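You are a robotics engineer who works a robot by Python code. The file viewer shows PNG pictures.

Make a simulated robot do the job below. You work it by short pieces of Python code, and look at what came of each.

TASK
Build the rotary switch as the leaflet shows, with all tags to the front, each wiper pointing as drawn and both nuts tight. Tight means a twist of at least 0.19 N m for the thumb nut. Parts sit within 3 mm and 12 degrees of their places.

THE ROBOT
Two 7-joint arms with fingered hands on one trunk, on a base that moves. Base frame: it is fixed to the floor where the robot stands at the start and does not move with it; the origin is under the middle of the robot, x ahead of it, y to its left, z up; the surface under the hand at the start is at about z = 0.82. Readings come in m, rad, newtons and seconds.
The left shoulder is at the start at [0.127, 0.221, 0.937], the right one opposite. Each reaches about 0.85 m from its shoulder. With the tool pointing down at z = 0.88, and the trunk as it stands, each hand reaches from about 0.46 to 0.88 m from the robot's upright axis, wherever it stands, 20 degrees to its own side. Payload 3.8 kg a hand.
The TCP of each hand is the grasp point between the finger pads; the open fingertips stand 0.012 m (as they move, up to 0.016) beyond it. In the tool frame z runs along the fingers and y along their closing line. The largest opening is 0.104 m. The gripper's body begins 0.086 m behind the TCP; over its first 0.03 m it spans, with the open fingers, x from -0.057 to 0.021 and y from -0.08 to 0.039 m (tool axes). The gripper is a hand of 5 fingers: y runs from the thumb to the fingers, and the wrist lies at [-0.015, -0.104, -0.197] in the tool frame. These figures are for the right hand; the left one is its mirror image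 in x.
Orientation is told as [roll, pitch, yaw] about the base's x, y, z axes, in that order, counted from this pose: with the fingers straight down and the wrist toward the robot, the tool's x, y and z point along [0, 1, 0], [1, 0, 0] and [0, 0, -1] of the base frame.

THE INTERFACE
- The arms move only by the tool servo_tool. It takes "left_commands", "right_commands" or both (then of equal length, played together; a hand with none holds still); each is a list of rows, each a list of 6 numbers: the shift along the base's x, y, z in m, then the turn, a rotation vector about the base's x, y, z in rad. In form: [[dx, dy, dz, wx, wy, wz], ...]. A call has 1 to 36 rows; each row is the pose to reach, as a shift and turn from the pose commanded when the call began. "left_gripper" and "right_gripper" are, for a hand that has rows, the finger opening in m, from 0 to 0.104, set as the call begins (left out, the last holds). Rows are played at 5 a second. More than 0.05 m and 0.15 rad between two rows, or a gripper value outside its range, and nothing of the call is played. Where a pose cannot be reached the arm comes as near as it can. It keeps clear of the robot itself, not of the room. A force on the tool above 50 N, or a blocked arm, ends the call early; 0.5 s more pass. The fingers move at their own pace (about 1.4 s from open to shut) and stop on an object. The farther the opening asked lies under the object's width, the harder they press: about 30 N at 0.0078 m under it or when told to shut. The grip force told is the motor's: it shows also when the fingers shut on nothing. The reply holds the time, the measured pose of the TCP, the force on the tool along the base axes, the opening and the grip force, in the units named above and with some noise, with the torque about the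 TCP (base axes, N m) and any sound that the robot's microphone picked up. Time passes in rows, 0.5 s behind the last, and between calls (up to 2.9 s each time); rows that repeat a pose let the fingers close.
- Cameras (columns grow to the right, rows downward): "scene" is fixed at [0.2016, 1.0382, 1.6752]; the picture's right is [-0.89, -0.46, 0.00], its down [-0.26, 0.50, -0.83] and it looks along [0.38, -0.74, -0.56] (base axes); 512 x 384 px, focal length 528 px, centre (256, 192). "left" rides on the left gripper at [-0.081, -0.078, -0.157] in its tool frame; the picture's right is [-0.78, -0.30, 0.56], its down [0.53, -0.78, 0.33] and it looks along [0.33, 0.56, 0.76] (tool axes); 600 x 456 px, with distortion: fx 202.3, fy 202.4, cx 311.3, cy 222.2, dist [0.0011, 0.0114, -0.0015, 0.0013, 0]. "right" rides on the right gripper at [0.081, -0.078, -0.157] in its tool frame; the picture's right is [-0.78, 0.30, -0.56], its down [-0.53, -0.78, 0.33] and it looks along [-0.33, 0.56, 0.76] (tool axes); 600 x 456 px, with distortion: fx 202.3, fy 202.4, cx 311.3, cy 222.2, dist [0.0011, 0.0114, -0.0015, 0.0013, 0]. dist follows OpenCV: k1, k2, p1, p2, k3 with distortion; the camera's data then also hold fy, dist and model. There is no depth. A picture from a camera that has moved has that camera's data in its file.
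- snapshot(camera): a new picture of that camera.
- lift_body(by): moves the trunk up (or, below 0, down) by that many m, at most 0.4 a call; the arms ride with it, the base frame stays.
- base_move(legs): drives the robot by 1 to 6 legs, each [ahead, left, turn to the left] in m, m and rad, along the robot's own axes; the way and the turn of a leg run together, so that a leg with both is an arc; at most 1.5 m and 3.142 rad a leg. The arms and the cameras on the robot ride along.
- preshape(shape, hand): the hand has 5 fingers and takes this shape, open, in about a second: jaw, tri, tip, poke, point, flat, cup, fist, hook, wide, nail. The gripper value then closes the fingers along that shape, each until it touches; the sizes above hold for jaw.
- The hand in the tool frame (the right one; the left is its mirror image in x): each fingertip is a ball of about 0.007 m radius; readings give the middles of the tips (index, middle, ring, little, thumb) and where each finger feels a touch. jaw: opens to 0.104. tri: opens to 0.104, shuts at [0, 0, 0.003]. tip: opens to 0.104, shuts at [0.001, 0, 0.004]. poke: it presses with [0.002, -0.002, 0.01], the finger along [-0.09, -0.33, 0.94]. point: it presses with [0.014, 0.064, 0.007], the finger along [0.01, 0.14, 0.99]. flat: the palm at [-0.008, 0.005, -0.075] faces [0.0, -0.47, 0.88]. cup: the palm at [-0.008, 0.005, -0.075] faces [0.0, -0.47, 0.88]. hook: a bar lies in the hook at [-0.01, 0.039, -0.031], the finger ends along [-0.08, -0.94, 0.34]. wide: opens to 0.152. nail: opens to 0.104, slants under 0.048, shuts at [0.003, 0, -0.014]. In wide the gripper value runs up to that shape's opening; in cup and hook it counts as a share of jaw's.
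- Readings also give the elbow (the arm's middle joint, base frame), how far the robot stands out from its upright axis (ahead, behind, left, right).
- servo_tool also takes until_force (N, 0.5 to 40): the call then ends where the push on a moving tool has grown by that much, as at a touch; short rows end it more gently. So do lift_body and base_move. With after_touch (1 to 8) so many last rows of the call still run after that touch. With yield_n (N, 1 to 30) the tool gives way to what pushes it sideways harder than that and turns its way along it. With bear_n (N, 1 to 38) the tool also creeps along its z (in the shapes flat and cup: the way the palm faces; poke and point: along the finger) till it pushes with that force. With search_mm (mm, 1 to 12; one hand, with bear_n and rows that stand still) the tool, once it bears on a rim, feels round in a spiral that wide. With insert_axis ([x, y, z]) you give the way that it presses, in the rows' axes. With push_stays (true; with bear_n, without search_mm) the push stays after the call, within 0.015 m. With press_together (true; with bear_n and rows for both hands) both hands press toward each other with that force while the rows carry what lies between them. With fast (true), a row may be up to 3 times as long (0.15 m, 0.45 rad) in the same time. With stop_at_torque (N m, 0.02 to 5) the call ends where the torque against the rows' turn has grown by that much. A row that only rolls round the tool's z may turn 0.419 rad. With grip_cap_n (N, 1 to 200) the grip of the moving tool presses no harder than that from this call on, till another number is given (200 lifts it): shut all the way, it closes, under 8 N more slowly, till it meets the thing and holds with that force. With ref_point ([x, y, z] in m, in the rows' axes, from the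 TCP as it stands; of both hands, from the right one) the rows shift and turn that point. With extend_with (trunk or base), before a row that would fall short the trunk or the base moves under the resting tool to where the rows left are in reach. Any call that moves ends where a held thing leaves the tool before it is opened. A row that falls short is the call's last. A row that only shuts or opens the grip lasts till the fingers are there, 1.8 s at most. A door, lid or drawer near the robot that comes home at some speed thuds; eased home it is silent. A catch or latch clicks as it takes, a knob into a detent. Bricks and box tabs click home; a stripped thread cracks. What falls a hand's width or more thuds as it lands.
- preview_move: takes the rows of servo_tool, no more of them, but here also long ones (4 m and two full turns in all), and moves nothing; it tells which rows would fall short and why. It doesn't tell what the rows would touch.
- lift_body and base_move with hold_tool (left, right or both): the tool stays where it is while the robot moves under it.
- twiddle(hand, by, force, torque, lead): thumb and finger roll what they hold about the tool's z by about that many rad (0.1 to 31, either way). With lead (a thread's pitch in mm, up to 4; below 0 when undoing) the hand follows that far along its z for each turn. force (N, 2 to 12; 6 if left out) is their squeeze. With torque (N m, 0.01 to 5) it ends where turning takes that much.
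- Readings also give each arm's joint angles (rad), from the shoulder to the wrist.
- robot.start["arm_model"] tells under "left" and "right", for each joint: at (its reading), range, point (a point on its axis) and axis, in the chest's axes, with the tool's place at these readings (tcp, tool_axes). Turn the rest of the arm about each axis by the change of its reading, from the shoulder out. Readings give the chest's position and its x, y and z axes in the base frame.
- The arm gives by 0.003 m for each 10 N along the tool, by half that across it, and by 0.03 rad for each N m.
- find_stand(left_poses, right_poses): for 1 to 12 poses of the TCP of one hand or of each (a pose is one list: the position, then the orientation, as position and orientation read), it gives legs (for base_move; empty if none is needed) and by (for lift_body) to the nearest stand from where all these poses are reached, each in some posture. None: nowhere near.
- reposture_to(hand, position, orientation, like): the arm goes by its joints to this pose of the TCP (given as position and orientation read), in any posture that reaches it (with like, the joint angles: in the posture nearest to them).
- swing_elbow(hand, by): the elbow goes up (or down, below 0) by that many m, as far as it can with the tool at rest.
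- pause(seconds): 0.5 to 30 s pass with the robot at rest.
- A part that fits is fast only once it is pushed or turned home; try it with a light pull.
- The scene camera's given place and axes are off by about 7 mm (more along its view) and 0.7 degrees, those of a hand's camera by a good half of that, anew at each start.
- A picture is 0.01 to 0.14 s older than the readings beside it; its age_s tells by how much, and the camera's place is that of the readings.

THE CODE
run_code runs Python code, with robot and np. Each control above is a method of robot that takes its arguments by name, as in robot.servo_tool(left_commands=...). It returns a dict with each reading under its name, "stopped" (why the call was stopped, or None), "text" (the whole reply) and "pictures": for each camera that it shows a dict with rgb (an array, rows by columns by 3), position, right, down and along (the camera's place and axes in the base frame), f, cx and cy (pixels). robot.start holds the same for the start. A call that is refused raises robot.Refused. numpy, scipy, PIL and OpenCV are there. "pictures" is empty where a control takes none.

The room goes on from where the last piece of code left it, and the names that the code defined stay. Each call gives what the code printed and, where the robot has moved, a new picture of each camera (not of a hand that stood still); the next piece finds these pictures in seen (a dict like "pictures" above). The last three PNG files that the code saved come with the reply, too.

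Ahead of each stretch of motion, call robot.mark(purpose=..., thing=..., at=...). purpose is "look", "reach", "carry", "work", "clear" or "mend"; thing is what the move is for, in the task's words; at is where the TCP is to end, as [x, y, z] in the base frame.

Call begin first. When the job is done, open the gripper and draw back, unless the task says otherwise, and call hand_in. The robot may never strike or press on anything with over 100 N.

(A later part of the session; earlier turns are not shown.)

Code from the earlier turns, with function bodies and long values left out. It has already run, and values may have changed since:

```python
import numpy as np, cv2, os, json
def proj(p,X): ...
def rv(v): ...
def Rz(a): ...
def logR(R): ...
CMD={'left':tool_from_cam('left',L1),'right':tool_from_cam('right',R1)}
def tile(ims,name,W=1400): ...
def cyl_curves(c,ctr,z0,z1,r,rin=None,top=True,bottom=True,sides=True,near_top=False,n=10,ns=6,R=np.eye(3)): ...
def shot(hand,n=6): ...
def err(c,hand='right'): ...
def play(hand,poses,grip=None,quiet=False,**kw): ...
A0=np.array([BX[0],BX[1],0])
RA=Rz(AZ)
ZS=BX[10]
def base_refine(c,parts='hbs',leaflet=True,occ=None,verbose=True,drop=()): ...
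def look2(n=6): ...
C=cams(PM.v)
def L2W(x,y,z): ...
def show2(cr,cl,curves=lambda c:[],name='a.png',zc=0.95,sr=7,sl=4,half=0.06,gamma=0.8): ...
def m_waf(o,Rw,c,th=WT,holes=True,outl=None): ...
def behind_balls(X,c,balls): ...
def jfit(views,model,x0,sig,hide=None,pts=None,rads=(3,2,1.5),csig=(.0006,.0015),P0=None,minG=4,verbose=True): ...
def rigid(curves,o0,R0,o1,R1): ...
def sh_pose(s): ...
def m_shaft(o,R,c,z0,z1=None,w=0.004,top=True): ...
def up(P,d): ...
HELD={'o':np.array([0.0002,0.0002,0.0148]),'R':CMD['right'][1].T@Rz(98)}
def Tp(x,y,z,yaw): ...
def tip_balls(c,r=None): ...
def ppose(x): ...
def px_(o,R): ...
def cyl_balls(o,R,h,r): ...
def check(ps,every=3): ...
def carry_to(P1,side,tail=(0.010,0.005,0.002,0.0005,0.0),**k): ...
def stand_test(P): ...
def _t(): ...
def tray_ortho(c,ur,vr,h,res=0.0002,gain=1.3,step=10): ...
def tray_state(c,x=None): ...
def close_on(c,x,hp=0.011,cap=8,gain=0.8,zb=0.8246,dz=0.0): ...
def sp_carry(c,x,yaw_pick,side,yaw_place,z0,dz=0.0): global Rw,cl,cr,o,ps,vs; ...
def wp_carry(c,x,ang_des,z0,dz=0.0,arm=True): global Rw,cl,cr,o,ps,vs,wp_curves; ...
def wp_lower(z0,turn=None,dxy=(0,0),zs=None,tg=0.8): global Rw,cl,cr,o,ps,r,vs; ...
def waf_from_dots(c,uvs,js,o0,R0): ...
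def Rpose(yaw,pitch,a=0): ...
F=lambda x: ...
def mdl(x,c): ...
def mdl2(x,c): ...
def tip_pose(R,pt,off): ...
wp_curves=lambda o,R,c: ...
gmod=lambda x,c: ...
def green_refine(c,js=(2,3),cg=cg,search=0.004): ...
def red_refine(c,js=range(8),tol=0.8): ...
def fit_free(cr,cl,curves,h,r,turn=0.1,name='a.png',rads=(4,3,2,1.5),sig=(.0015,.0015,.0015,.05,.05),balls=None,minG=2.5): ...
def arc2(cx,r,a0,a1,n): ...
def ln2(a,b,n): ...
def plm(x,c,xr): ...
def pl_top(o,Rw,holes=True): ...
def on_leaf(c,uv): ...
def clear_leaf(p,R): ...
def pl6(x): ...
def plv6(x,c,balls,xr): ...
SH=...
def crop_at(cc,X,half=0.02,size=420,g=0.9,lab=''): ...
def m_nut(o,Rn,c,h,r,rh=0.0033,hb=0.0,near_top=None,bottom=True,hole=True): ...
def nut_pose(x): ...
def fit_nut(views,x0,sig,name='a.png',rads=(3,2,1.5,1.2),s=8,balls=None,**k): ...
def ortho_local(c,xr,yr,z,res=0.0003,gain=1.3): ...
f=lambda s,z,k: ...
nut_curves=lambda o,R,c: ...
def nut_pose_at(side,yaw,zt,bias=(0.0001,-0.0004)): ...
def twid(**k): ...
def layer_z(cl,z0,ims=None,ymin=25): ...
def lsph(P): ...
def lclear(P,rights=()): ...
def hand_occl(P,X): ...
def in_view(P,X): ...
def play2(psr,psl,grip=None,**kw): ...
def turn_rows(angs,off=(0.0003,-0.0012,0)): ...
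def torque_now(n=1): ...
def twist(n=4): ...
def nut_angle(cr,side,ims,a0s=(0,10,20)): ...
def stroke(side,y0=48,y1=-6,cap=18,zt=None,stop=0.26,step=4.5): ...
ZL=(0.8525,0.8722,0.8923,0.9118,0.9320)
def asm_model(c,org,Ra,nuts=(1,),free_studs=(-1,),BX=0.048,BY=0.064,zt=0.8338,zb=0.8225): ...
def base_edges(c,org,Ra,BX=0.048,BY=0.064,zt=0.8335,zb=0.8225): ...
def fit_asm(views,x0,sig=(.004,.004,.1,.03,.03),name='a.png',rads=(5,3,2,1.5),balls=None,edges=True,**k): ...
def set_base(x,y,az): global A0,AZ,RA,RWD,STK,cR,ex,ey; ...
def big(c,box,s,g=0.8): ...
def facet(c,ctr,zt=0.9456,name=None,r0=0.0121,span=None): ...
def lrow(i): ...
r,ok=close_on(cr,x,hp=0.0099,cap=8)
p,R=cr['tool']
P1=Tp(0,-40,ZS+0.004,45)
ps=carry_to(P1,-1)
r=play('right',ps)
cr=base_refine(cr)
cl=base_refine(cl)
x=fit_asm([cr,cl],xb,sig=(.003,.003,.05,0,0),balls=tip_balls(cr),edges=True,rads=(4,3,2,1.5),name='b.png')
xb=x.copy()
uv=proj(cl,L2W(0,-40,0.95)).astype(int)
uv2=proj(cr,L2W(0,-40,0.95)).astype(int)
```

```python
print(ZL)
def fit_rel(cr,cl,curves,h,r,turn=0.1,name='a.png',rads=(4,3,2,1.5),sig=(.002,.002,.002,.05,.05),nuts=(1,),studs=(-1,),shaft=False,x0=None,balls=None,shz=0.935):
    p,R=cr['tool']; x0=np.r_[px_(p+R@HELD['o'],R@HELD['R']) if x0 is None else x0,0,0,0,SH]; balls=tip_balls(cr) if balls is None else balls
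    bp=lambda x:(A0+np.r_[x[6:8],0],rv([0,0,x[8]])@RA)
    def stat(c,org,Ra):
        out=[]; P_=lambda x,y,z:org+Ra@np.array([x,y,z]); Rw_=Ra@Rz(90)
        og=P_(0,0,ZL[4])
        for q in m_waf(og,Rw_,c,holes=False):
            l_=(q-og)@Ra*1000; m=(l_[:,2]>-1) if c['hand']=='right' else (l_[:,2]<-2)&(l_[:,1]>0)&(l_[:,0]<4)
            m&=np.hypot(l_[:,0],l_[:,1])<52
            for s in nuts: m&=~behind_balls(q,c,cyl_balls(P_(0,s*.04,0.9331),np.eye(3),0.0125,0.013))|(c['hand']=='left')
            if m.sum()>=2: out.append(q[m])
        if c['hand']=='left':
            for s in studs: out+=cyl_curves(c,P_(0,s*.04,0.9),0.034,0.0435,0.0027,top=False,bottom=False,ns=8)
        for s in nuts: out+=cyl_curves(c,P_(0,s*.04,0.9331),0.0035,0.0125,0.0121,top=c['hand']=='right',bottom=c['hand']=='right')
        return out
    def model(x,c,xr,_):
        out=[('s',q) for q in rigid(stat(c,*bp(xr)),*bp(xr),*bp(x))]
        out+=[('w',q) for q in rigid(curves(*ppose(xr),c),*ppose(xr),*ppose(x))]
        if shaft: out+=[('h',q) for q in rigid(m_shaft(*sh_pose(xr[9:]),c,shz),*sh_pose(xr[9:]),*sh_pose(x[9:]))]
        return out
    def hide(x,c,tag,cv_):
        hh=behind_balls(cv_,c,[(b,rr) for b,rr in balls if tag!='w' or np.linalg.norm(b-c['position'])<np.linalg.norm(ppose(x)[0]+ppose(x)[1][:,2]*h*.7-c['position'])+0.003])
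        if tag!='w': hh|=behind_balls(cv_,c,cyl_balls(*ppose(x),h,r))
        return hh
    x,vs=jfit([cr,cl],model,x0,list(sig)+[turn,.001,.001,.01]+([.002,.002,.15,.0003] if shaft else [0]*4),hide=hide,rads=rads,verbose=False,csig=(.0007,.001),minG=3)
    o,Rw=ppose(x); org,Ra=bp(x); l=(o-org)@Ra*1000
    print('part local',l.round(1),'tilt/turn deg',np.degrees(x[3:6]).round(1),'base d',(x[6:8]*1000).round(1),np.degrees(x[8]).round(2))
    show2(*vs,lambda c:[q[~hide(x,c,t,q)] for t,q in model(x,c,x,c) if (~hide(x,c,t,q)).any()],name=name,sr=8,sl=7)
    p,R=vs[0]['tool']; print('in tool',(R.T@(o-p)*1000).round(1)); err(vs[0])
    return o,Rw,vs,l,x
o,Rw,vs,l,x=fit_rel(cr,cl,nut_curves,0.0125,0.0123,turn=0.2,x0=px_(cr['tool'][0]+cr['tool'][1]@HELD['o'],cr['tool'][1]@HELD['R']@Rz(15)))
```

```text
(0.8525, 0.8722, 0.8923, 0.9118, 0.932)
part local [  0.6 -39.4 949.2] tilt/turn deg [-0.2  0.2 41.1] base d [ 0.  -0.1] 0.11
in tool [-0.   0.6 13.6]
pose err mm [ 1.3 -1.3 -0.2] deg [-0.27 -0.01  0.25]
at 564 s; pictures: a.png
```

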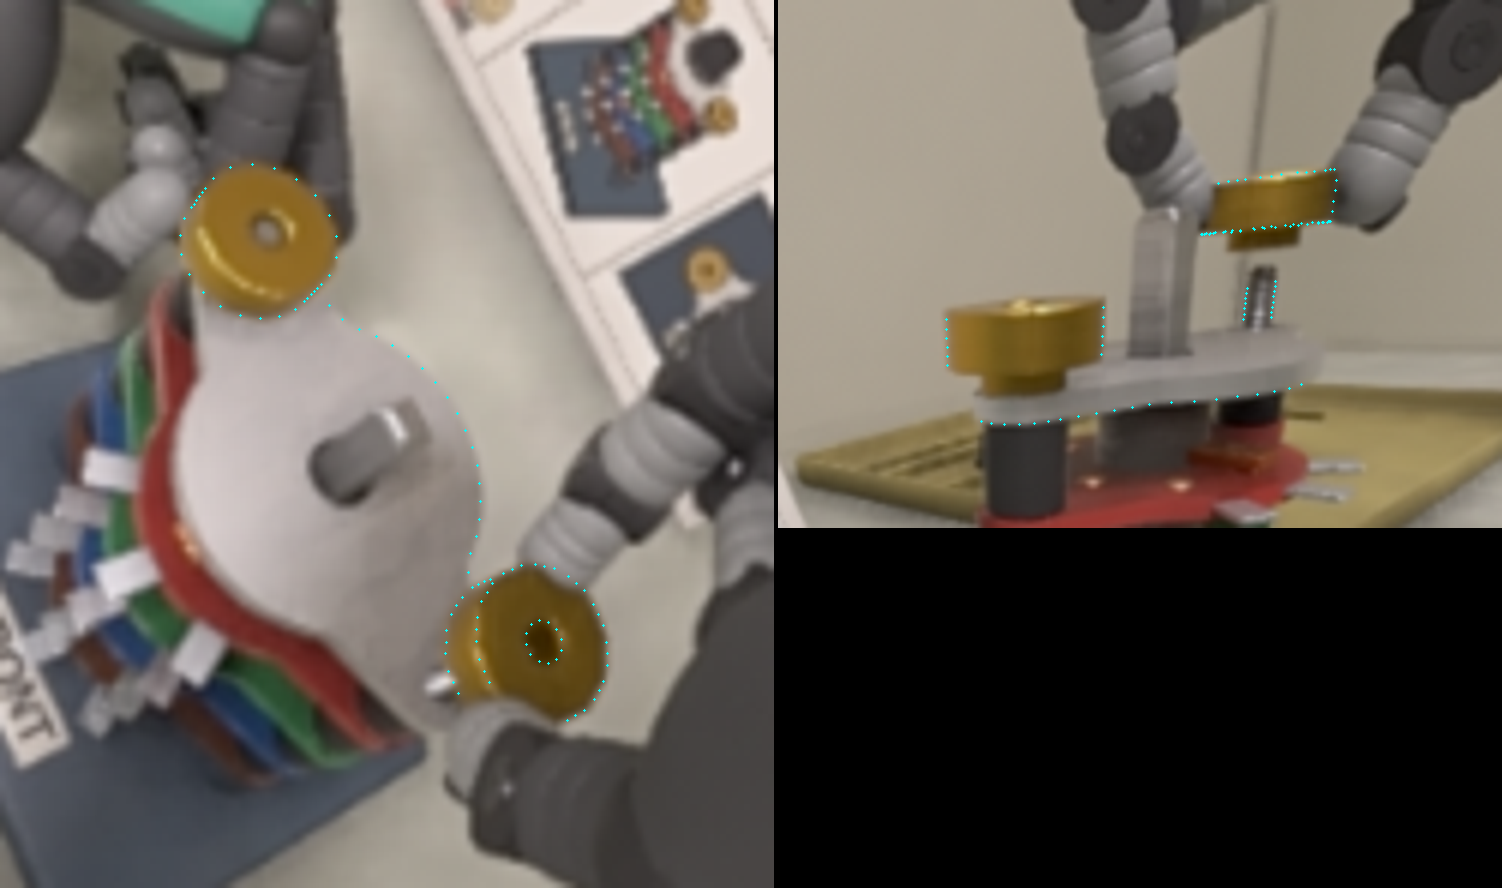

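```python
P=CMD['right']; d=RA@np.array([-0.0005,-0.0006,0])
ps=[(P[0]+d+[0,0,-dz],P[1]) for dz in (0.001,0.0025,0.004,0.0055,0.007,0.0085,0.010,0.0112,0.012)]
r=play('right',ps,until_force=2.0,grip_cap_n=6); print(r['stopped'])
cr,cl=look2(6)
o,Rw,vs,l,x=fit_rel(cr,cl,nut_curves,0.0125,0.0123,turn=0.2,studs=(),x0=px_(cr['tool'][0]+cr['tool'][1]@HELD['o'],cr['tool'][1]@HELD['R']@Rz(4)))
tile([big(cr,(uv2[0]-28,uv2[1]-28,uv2[0]+28,uv2[1]+28),16),big(cl,(uv[0]-35,uv[1]-30,uv[0]+35,uv[1]+26),15)],'v.png',W=2000)
```

```text
t 565.9 p [629.1 116.6 951. ] cmd [628.8 116.6 950.9] F [-0.3, 0.7, 0.6] T [0.0, 0.04, 0.02] w 0.0208 g 6.0 elb [ 0.57 -0.29  1.07]
    idx [ 0.6 17.2  3.6] thumb [  0.3 -18.    2.7] touch [[-0.001, 0.0124, 0.0038], None, None, None, [-0.0007, -0.012, 0.0029]]
None
refine n 19 [ 0.3 -0.8 -0.7 -0.8  0.5 -0.2] rms 0.11
refine n 17 [ 0.2  0.4 -0.3 -0.   0.2 -0. ] rms 0.1
part local [ -0.6 -39.4 937.5] tilt/turn deg [ 3.1  1.3 42.1] base d [0.2 0. ] 0.34
in tool [ 0.5  0.3 13.3]
pose err mm [ 1.2 -0.8 -0.1] deg [-0.25  0.06  0.19]
at 566 s; pictures: scene, right, a.png, v.png
```

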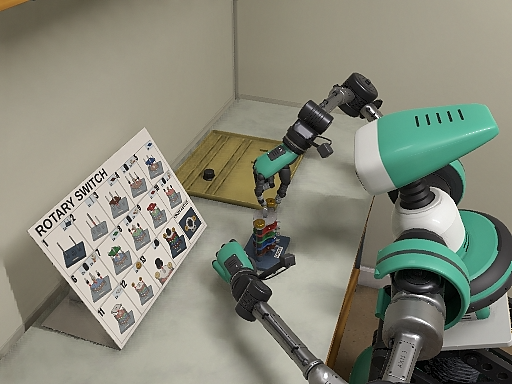

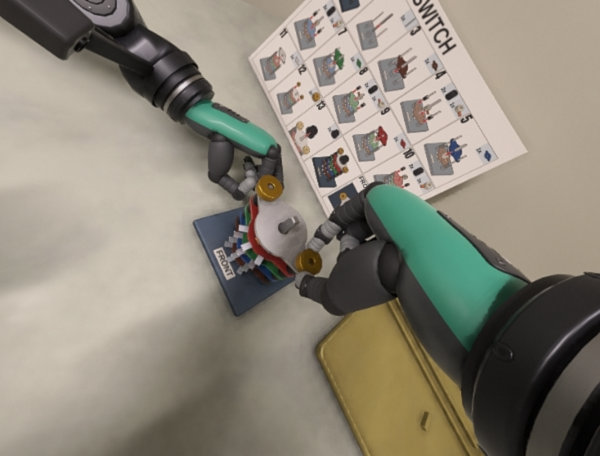

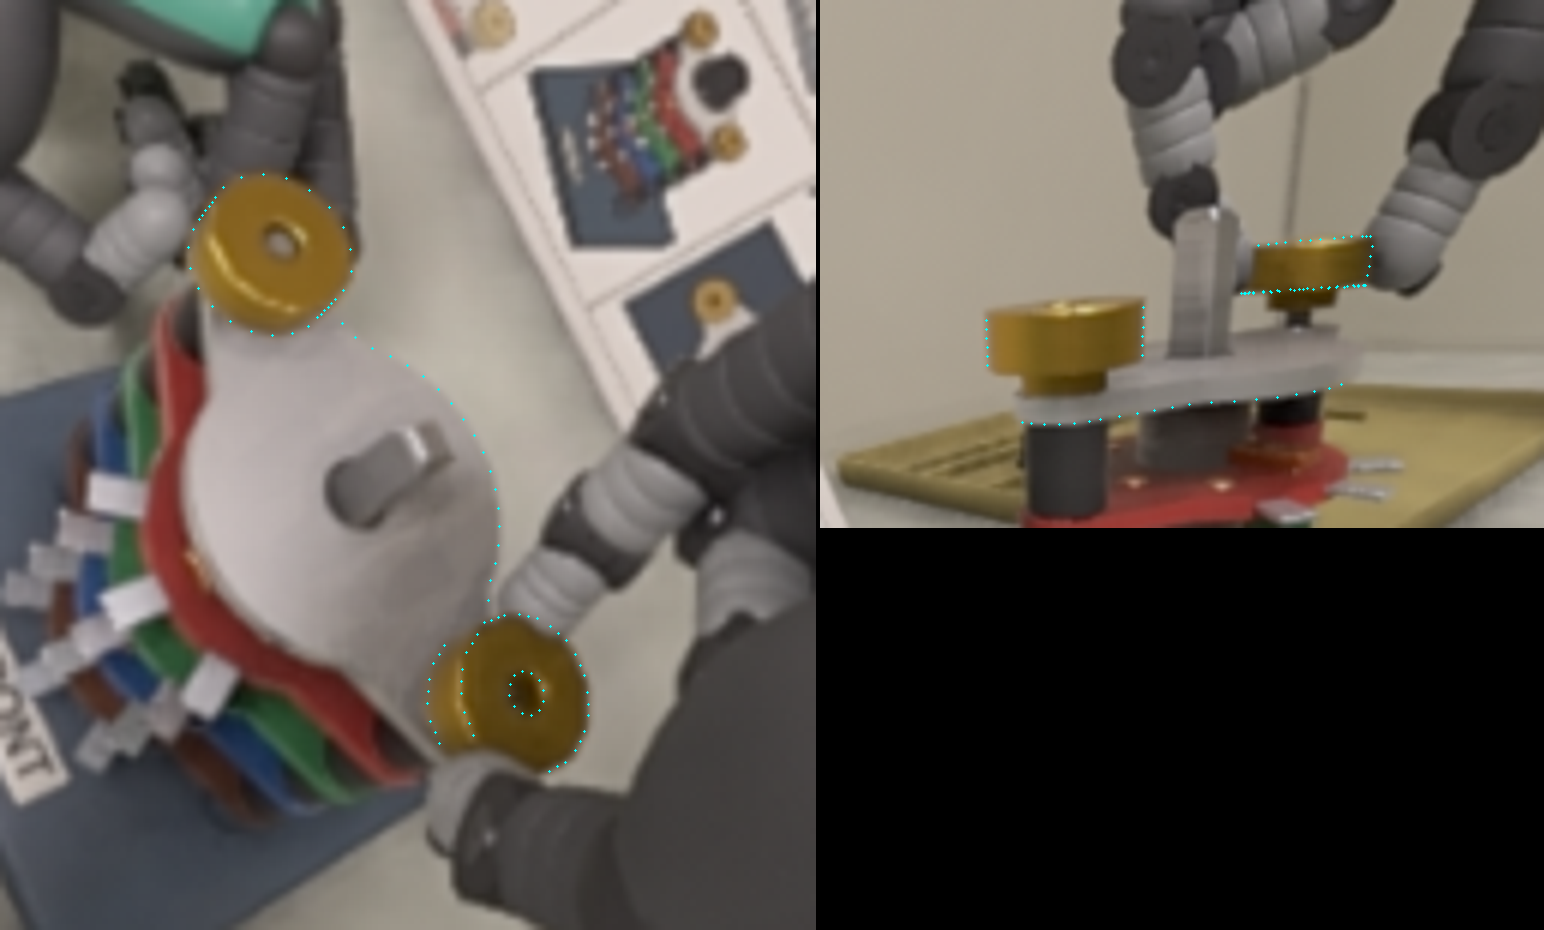

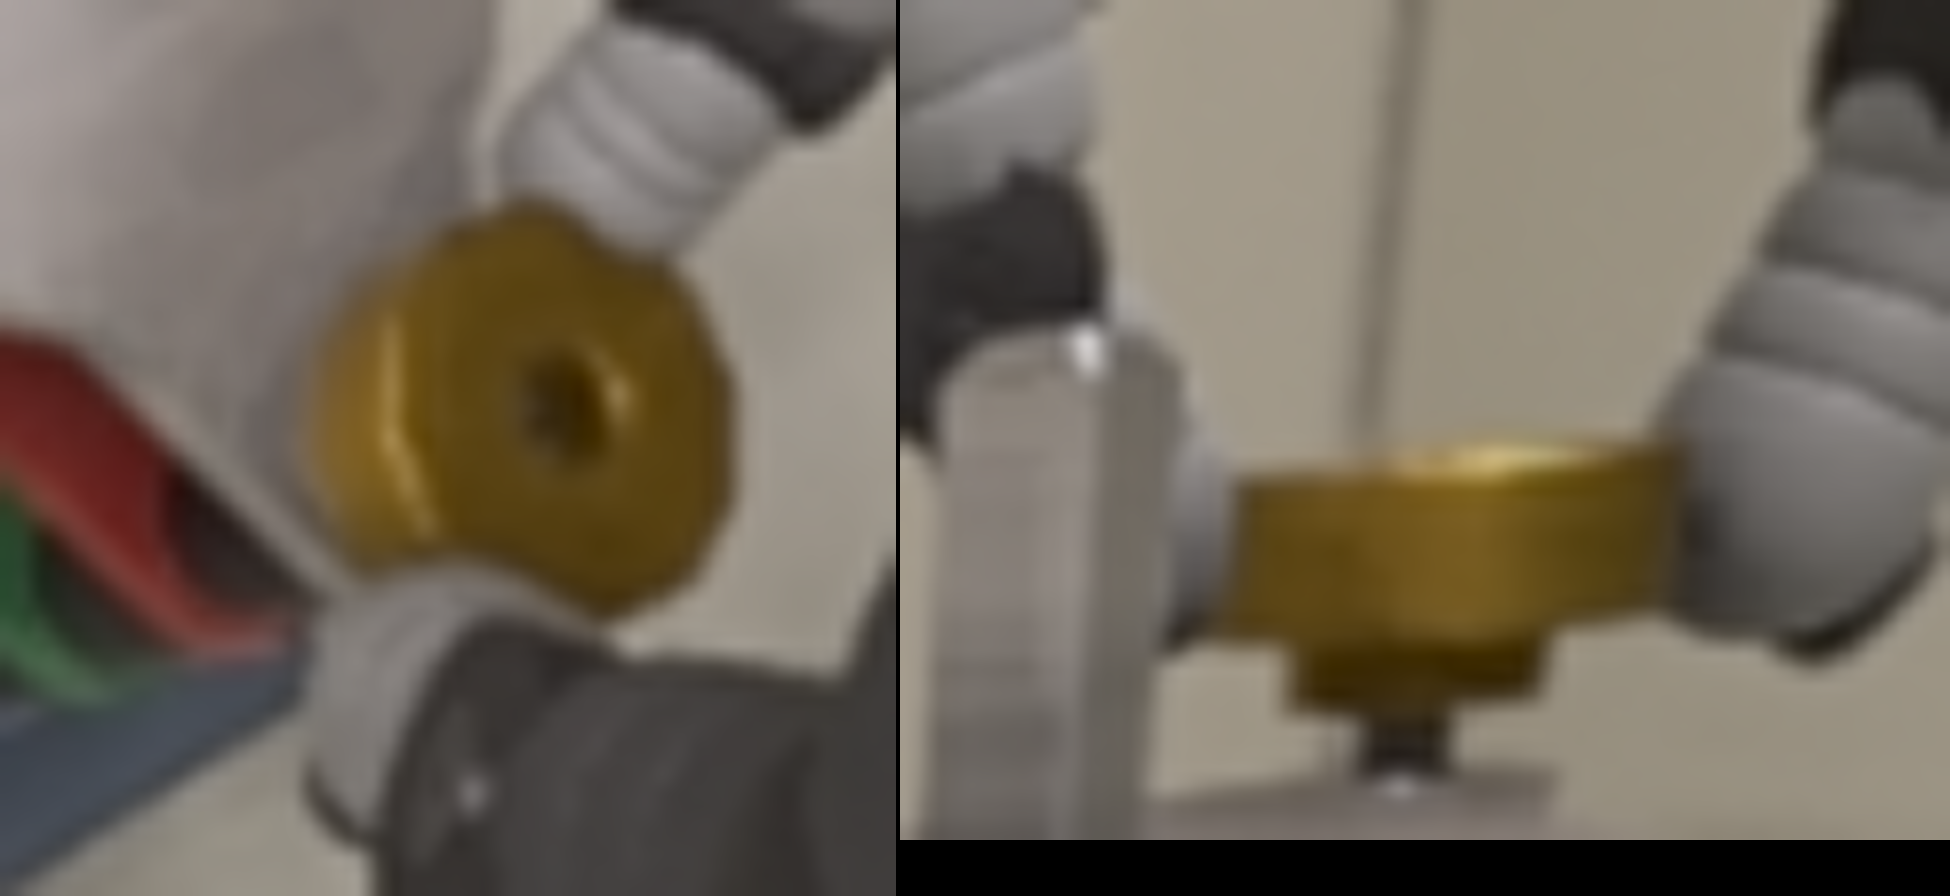

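```python
P=CMD['right']; ctr=P[0]+P[1]@np.array([0.0003,0.0002,0.007]); n=8; rows=[]
Rend=Rpose(3,0); w=logR(Rend@P[1].T)
for k in (0.06,0.18,0.33,0.48,0.63,0.78,0.92,1.0):
    Q=rv(w*k); rows.append((ctr+Q@(P[0]-ctr)+np.array([0,0,-0.0005*min(1,3*k)-0.0002*k]),Q@P[1]))
robot.mark(purpose='work',thing='second thumb nut',at=[float(v) for v in up(rows[-1],-0.004)[0]])
r=play('right',rows,stop_at_torque=0.08); print(r['stopped'])
cr,cl=look2(6)
HELD['R']=CMD['right'][1].T@Rz(3)
o,Rw,vs,l,x=fit_rel(cr,cl,nut_curves,0.0125,0.0123,turn=0.2,studs=(),x0=px_(cr['tool'][0]+cr['tool'][1]@HELD['o'],cr['tool'][1]@HELD['R']@Rz(4)))
tile([big(cr,(uv2[0]-28,uv2[1]-28,uv2[0]+28,uv2[1]+28),16),big(cl,(uv[0]-35,uv[1]-30,uv[0]+35,uv[1]+26),15)],'v.png',W=2000)
```

```text
t 567.9 p [629.1 116.7 950.6] cmd [628.7 116.8 950.2] F [-1.3, 0.2, 2.3] T [-0.03, 0.01, 0.01] w 0.0202 g 5.8 elb [ 0.56 -0.23  1.11]
    idx [ 0.  17.   4.1] thumb [  0.3 -18.    2.7] touch [[-0.0012, 0.0118, 0.0043], None, None, None, [-0.0003, -0.0118, 0.0034]]
None
refine n 11 [-0.  -0.6 -0.   0.5  0.  -0.9] rms 0.09
refine n 17 [ 0.2  0.4 -0.3 -0.1  0.1 -0. ] rms 0.1
part local [ -0.2 -39.1 937.1] tilt/turn deg [ 3.2  1.8 -2.3] base d [-0.3 -0.1] 0.1
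in tool [ 0.5 -0.2 12.6]
pose err mm [ 1.5 -0.5 -0.5] deg [-0.02  0.2   0.09]
at 568 s; pictures: scene, right, a.png, v.png
```

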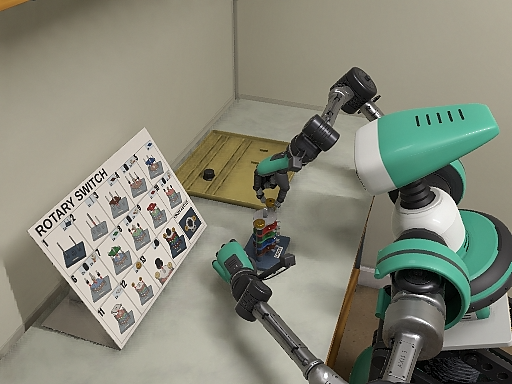

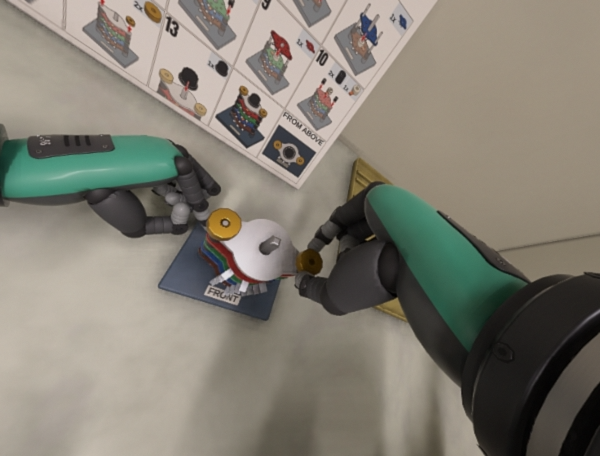

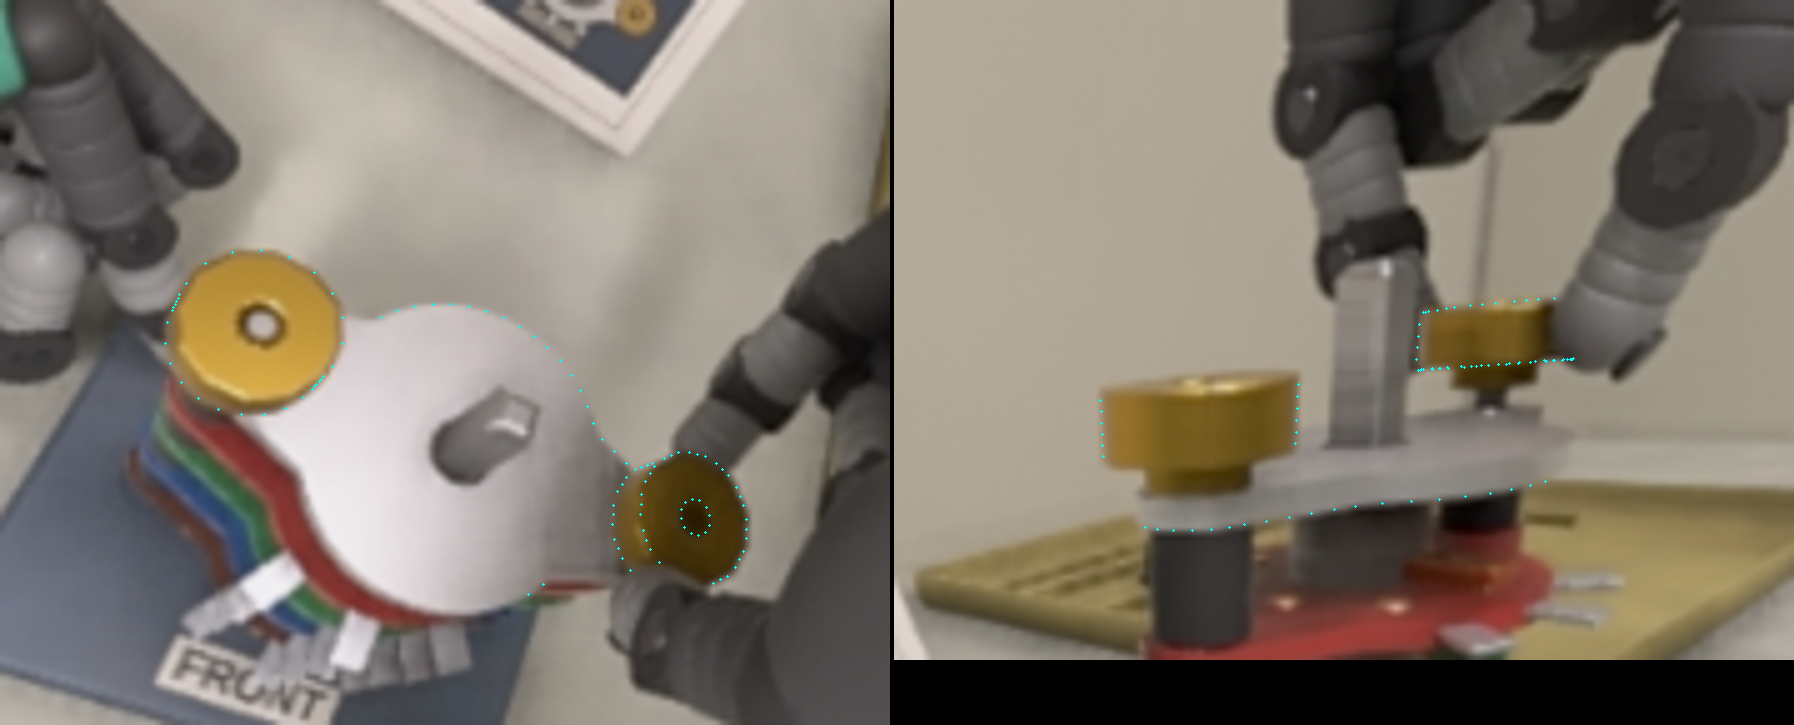

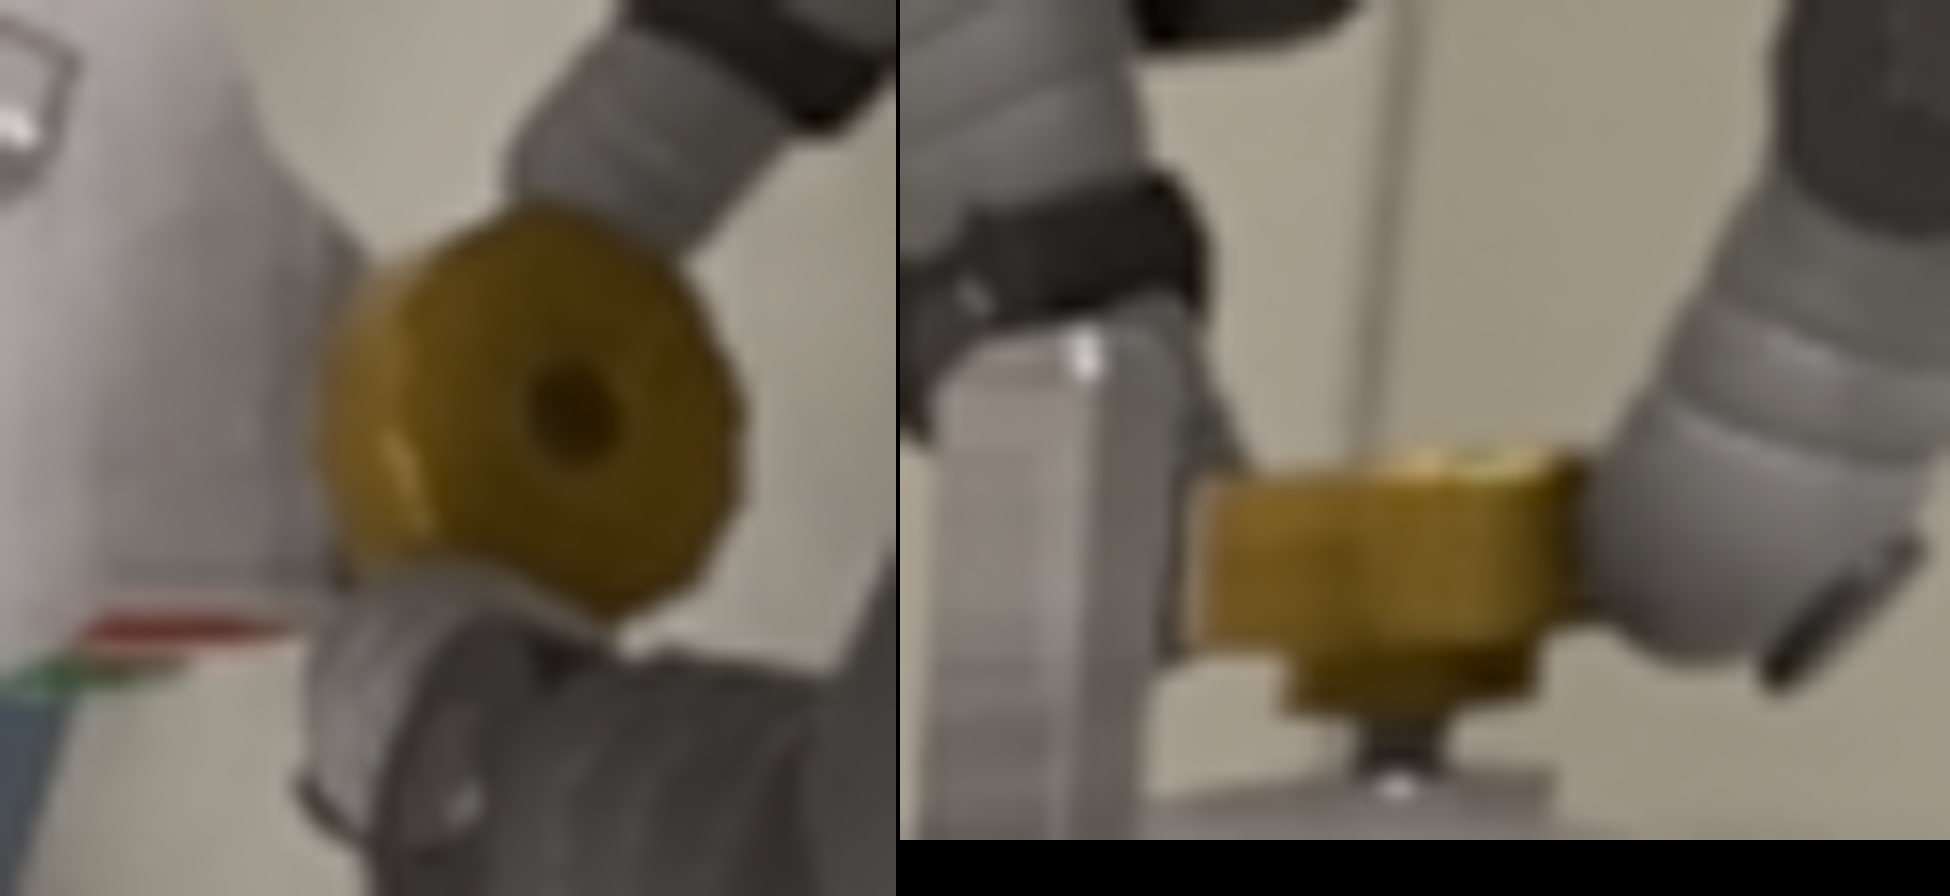

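```python
r=twid(by=12,force=6,torque=0.07,lead=1.5); print(r['stopped'],r.get('fingers rolled'))
cr,cl=look2(6); err(cr)
o,Rw,vs,l,x=fit_rel(cr,cl,nut_curves,0.0125,0.0123,turn=0.3,studs=(),sig=(.001,.001,.002,.01,.01),x0=np.array([0,-0.04,0.935,0,0,0]))
tile([big(cr,(uv2[0]-28,uv2[1]-28,uv2[0]+28,uv2[1]+28),16),big(cl,(uv[0]-35,uv[1]-30,uv[0]+35,uv[1]+26),15)],'v.png',W=2000)
```

```text
t 604.0 p [630.1 117.4 947. ] cmd [628.7 116.8 950.2] F [0.5, -0.4, 0.3] T [-0.01, 0.0, 0.01] w 0.0282 g 0.0 elb [ 0.56 -0.23  1.11]
    idx [ 5.7 20.4  3.9] thumb [ -4.1 -21.1   3.5] touch None
    >> fingers rolled: 11.99
strokes: 18
{'fingers rolled': 11.99, 'strokes': 18}
None 11.99
refine n 11 [ 0.8 -0.   0.2 -0.3 -0.3 -0.1] rms 0.09
refine n 17 [ 0.2  0.4 -0.4  0.   0.3 -0. ] rms 0.1
pose err mm [ 0.9  0.4 -2.8] deg [-0.03  0.11  0.15]
part local [ -0.6 -39.6 935. ] tilt/turn deg [1.  0.3 9.7] base d [ 0.2 -0.4] 0.12
in tool [-0.8 -0.  12.3]
pose err mm [ 1.4 -0.1 -2.9] deg [-0.04  0.11  0.17]
at 604 s; pictures: scene, right, a.png, v.png
```

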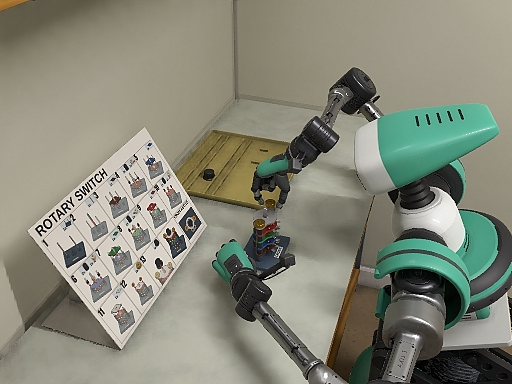

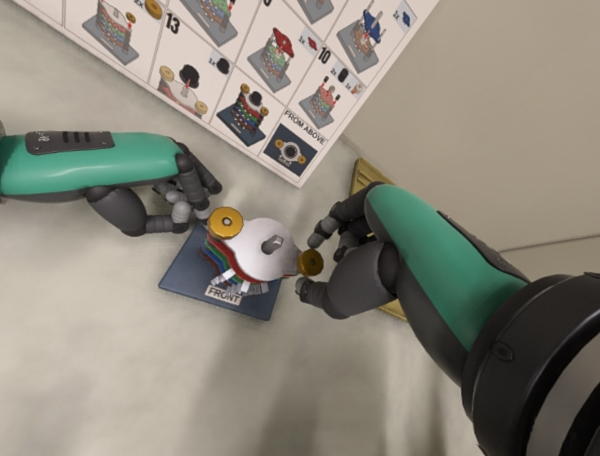

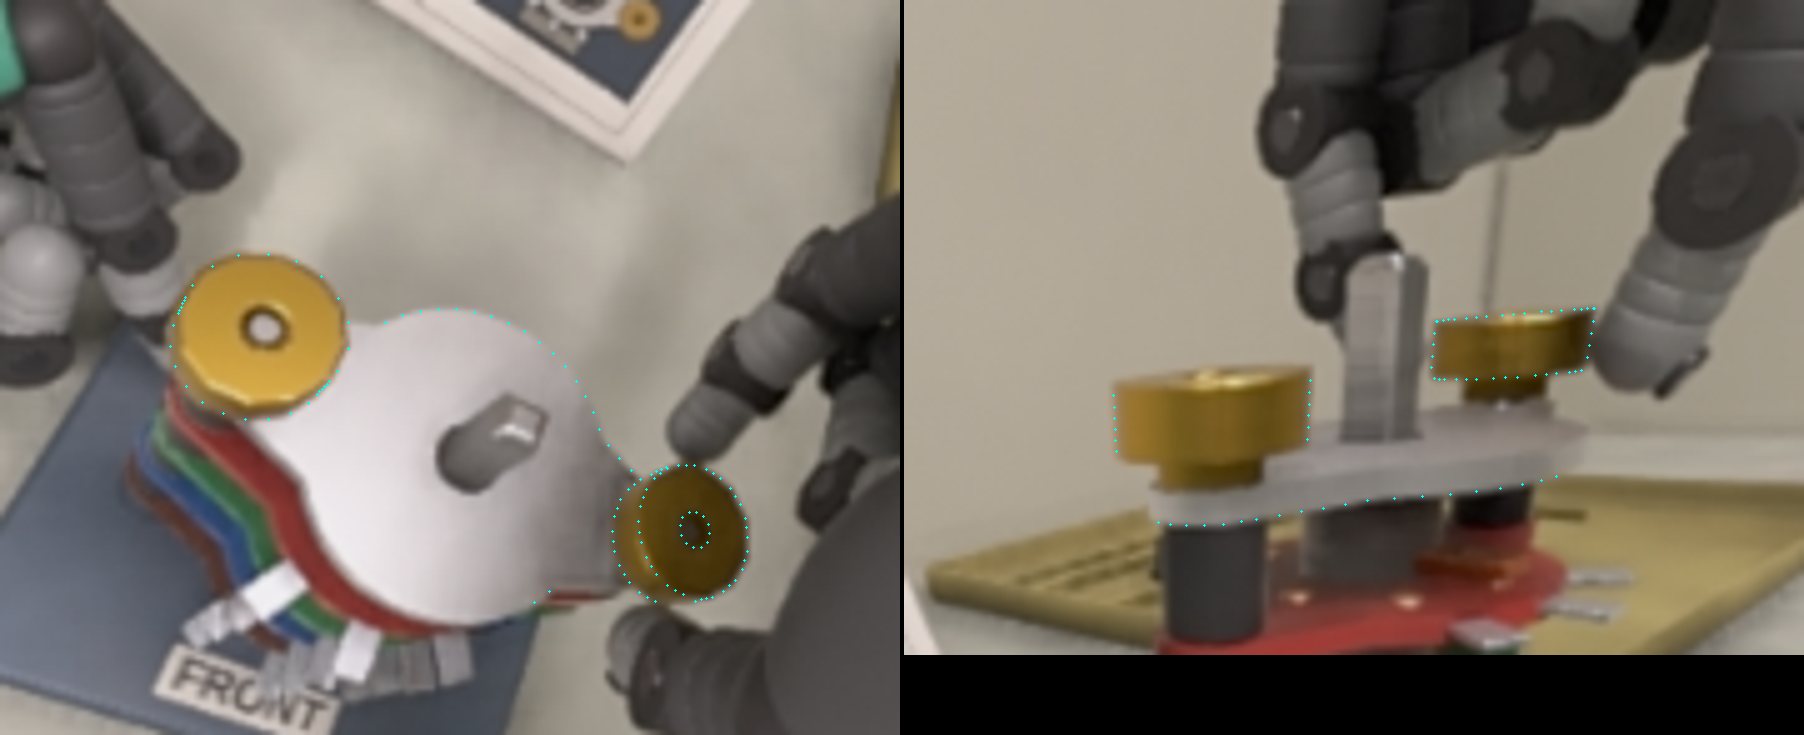

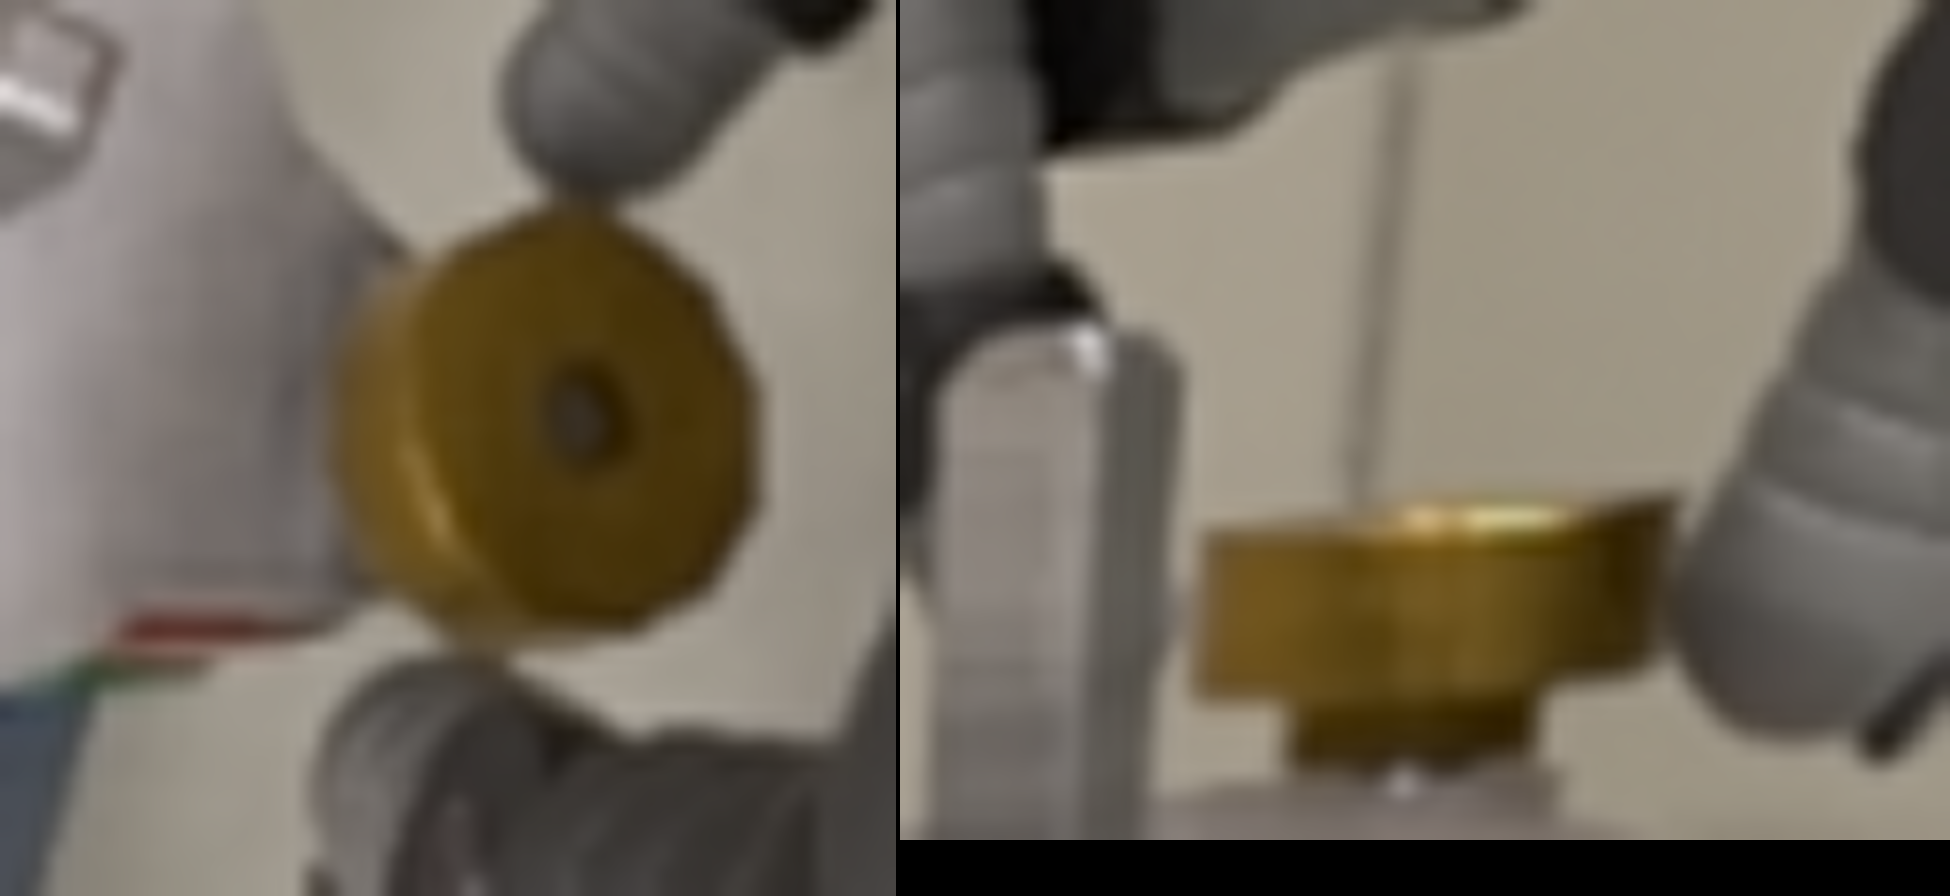

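```python
CMD['right']=up(CMD['right'],-11.99*0.0015/2/np.pi)
r=twid(by=10,force=6,torque=0.07,lead=1.0); print(r['stopped'],r.get('fingers rolled'))
CMD['right']=up(CMD['right'],-r['fingers rolled']*0.001/2/np.pi)
cr,cl=look2(8); err(cr); C['Rn4']=cr; C['Ln4']=cl
o,Rw,vs,l,x=fit_rel(cr,cl,nut_curves,0.0125,0.0123,turn=0.3,studs=(),sig=(.001,.001,.002,.01,.01),x0=np.array([0,-0.04,0.9335,0,0,0]))
tile([big(cr,(uv2[0]-28,uv2[1]-28,uv2[0]+28,uv2[1]+28),16),big(cl,(uv[0]-35,uv[1]-30,uv[0]+35,uv[1]+26),15)],'v.png',W=2000)
facet(cr,L2W(0,-40,0)); facet(cr,L2W(0,40,0))
```

```text
t 624.8 p [630.7 116.5 945.6] cmd [628.7 116.8 947.4] F [-0.93, -0.36, -0.03] T [-0.01, -0.01, -0.01] w 0.0282 g 0.1 elb [ 0.56 -0.23  1.11]
    idx [ 0.1 21.5  4.2] thumb [  0.6 -22.2   2. ] touch None
    >> fingers rolled: 6.44
strokes: 9
stopped: the twist at the wrist rose to the torque asked for
{'left_mean force': [-0.05, 0.04, 0.09], 'right_mean force': [-0.93, -0.36, -0.03], 'fingers rolled': 6.44, 'strokes': 9}
the twist at the wrist rose to the torque asked for 6.44
refine n 11 [-0.1  0.2 -0.2 -0.3  0.2  0.4] rms 0.08
refine n 17 [ 0.3  0.4 -0.5 -0.1  0.4 -0. ] rms 0.11
pose err mm [1.6 0.1 0.3] deg [-0.03  0.15  0.15]
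part local [ -0.2 -39.2 933.7] tilt/turn deg [1.3 0.6 2.1] base d [-0.2 -0.3] 0.1
in tool [ 0.3 -0.8 11.7]
pose err mm [ 2.2 -0.5 -1. ] deg [-0.05  0.15  0.17]
corner angle 6.5 amp mm 0.168 ctr [630.4 115.7] r 12.0
corner angle 21.1 amp mm 0.161 ctr [619.  195.3] r 12.3
at 625 s; pictures: scene, a.png, v.png
```

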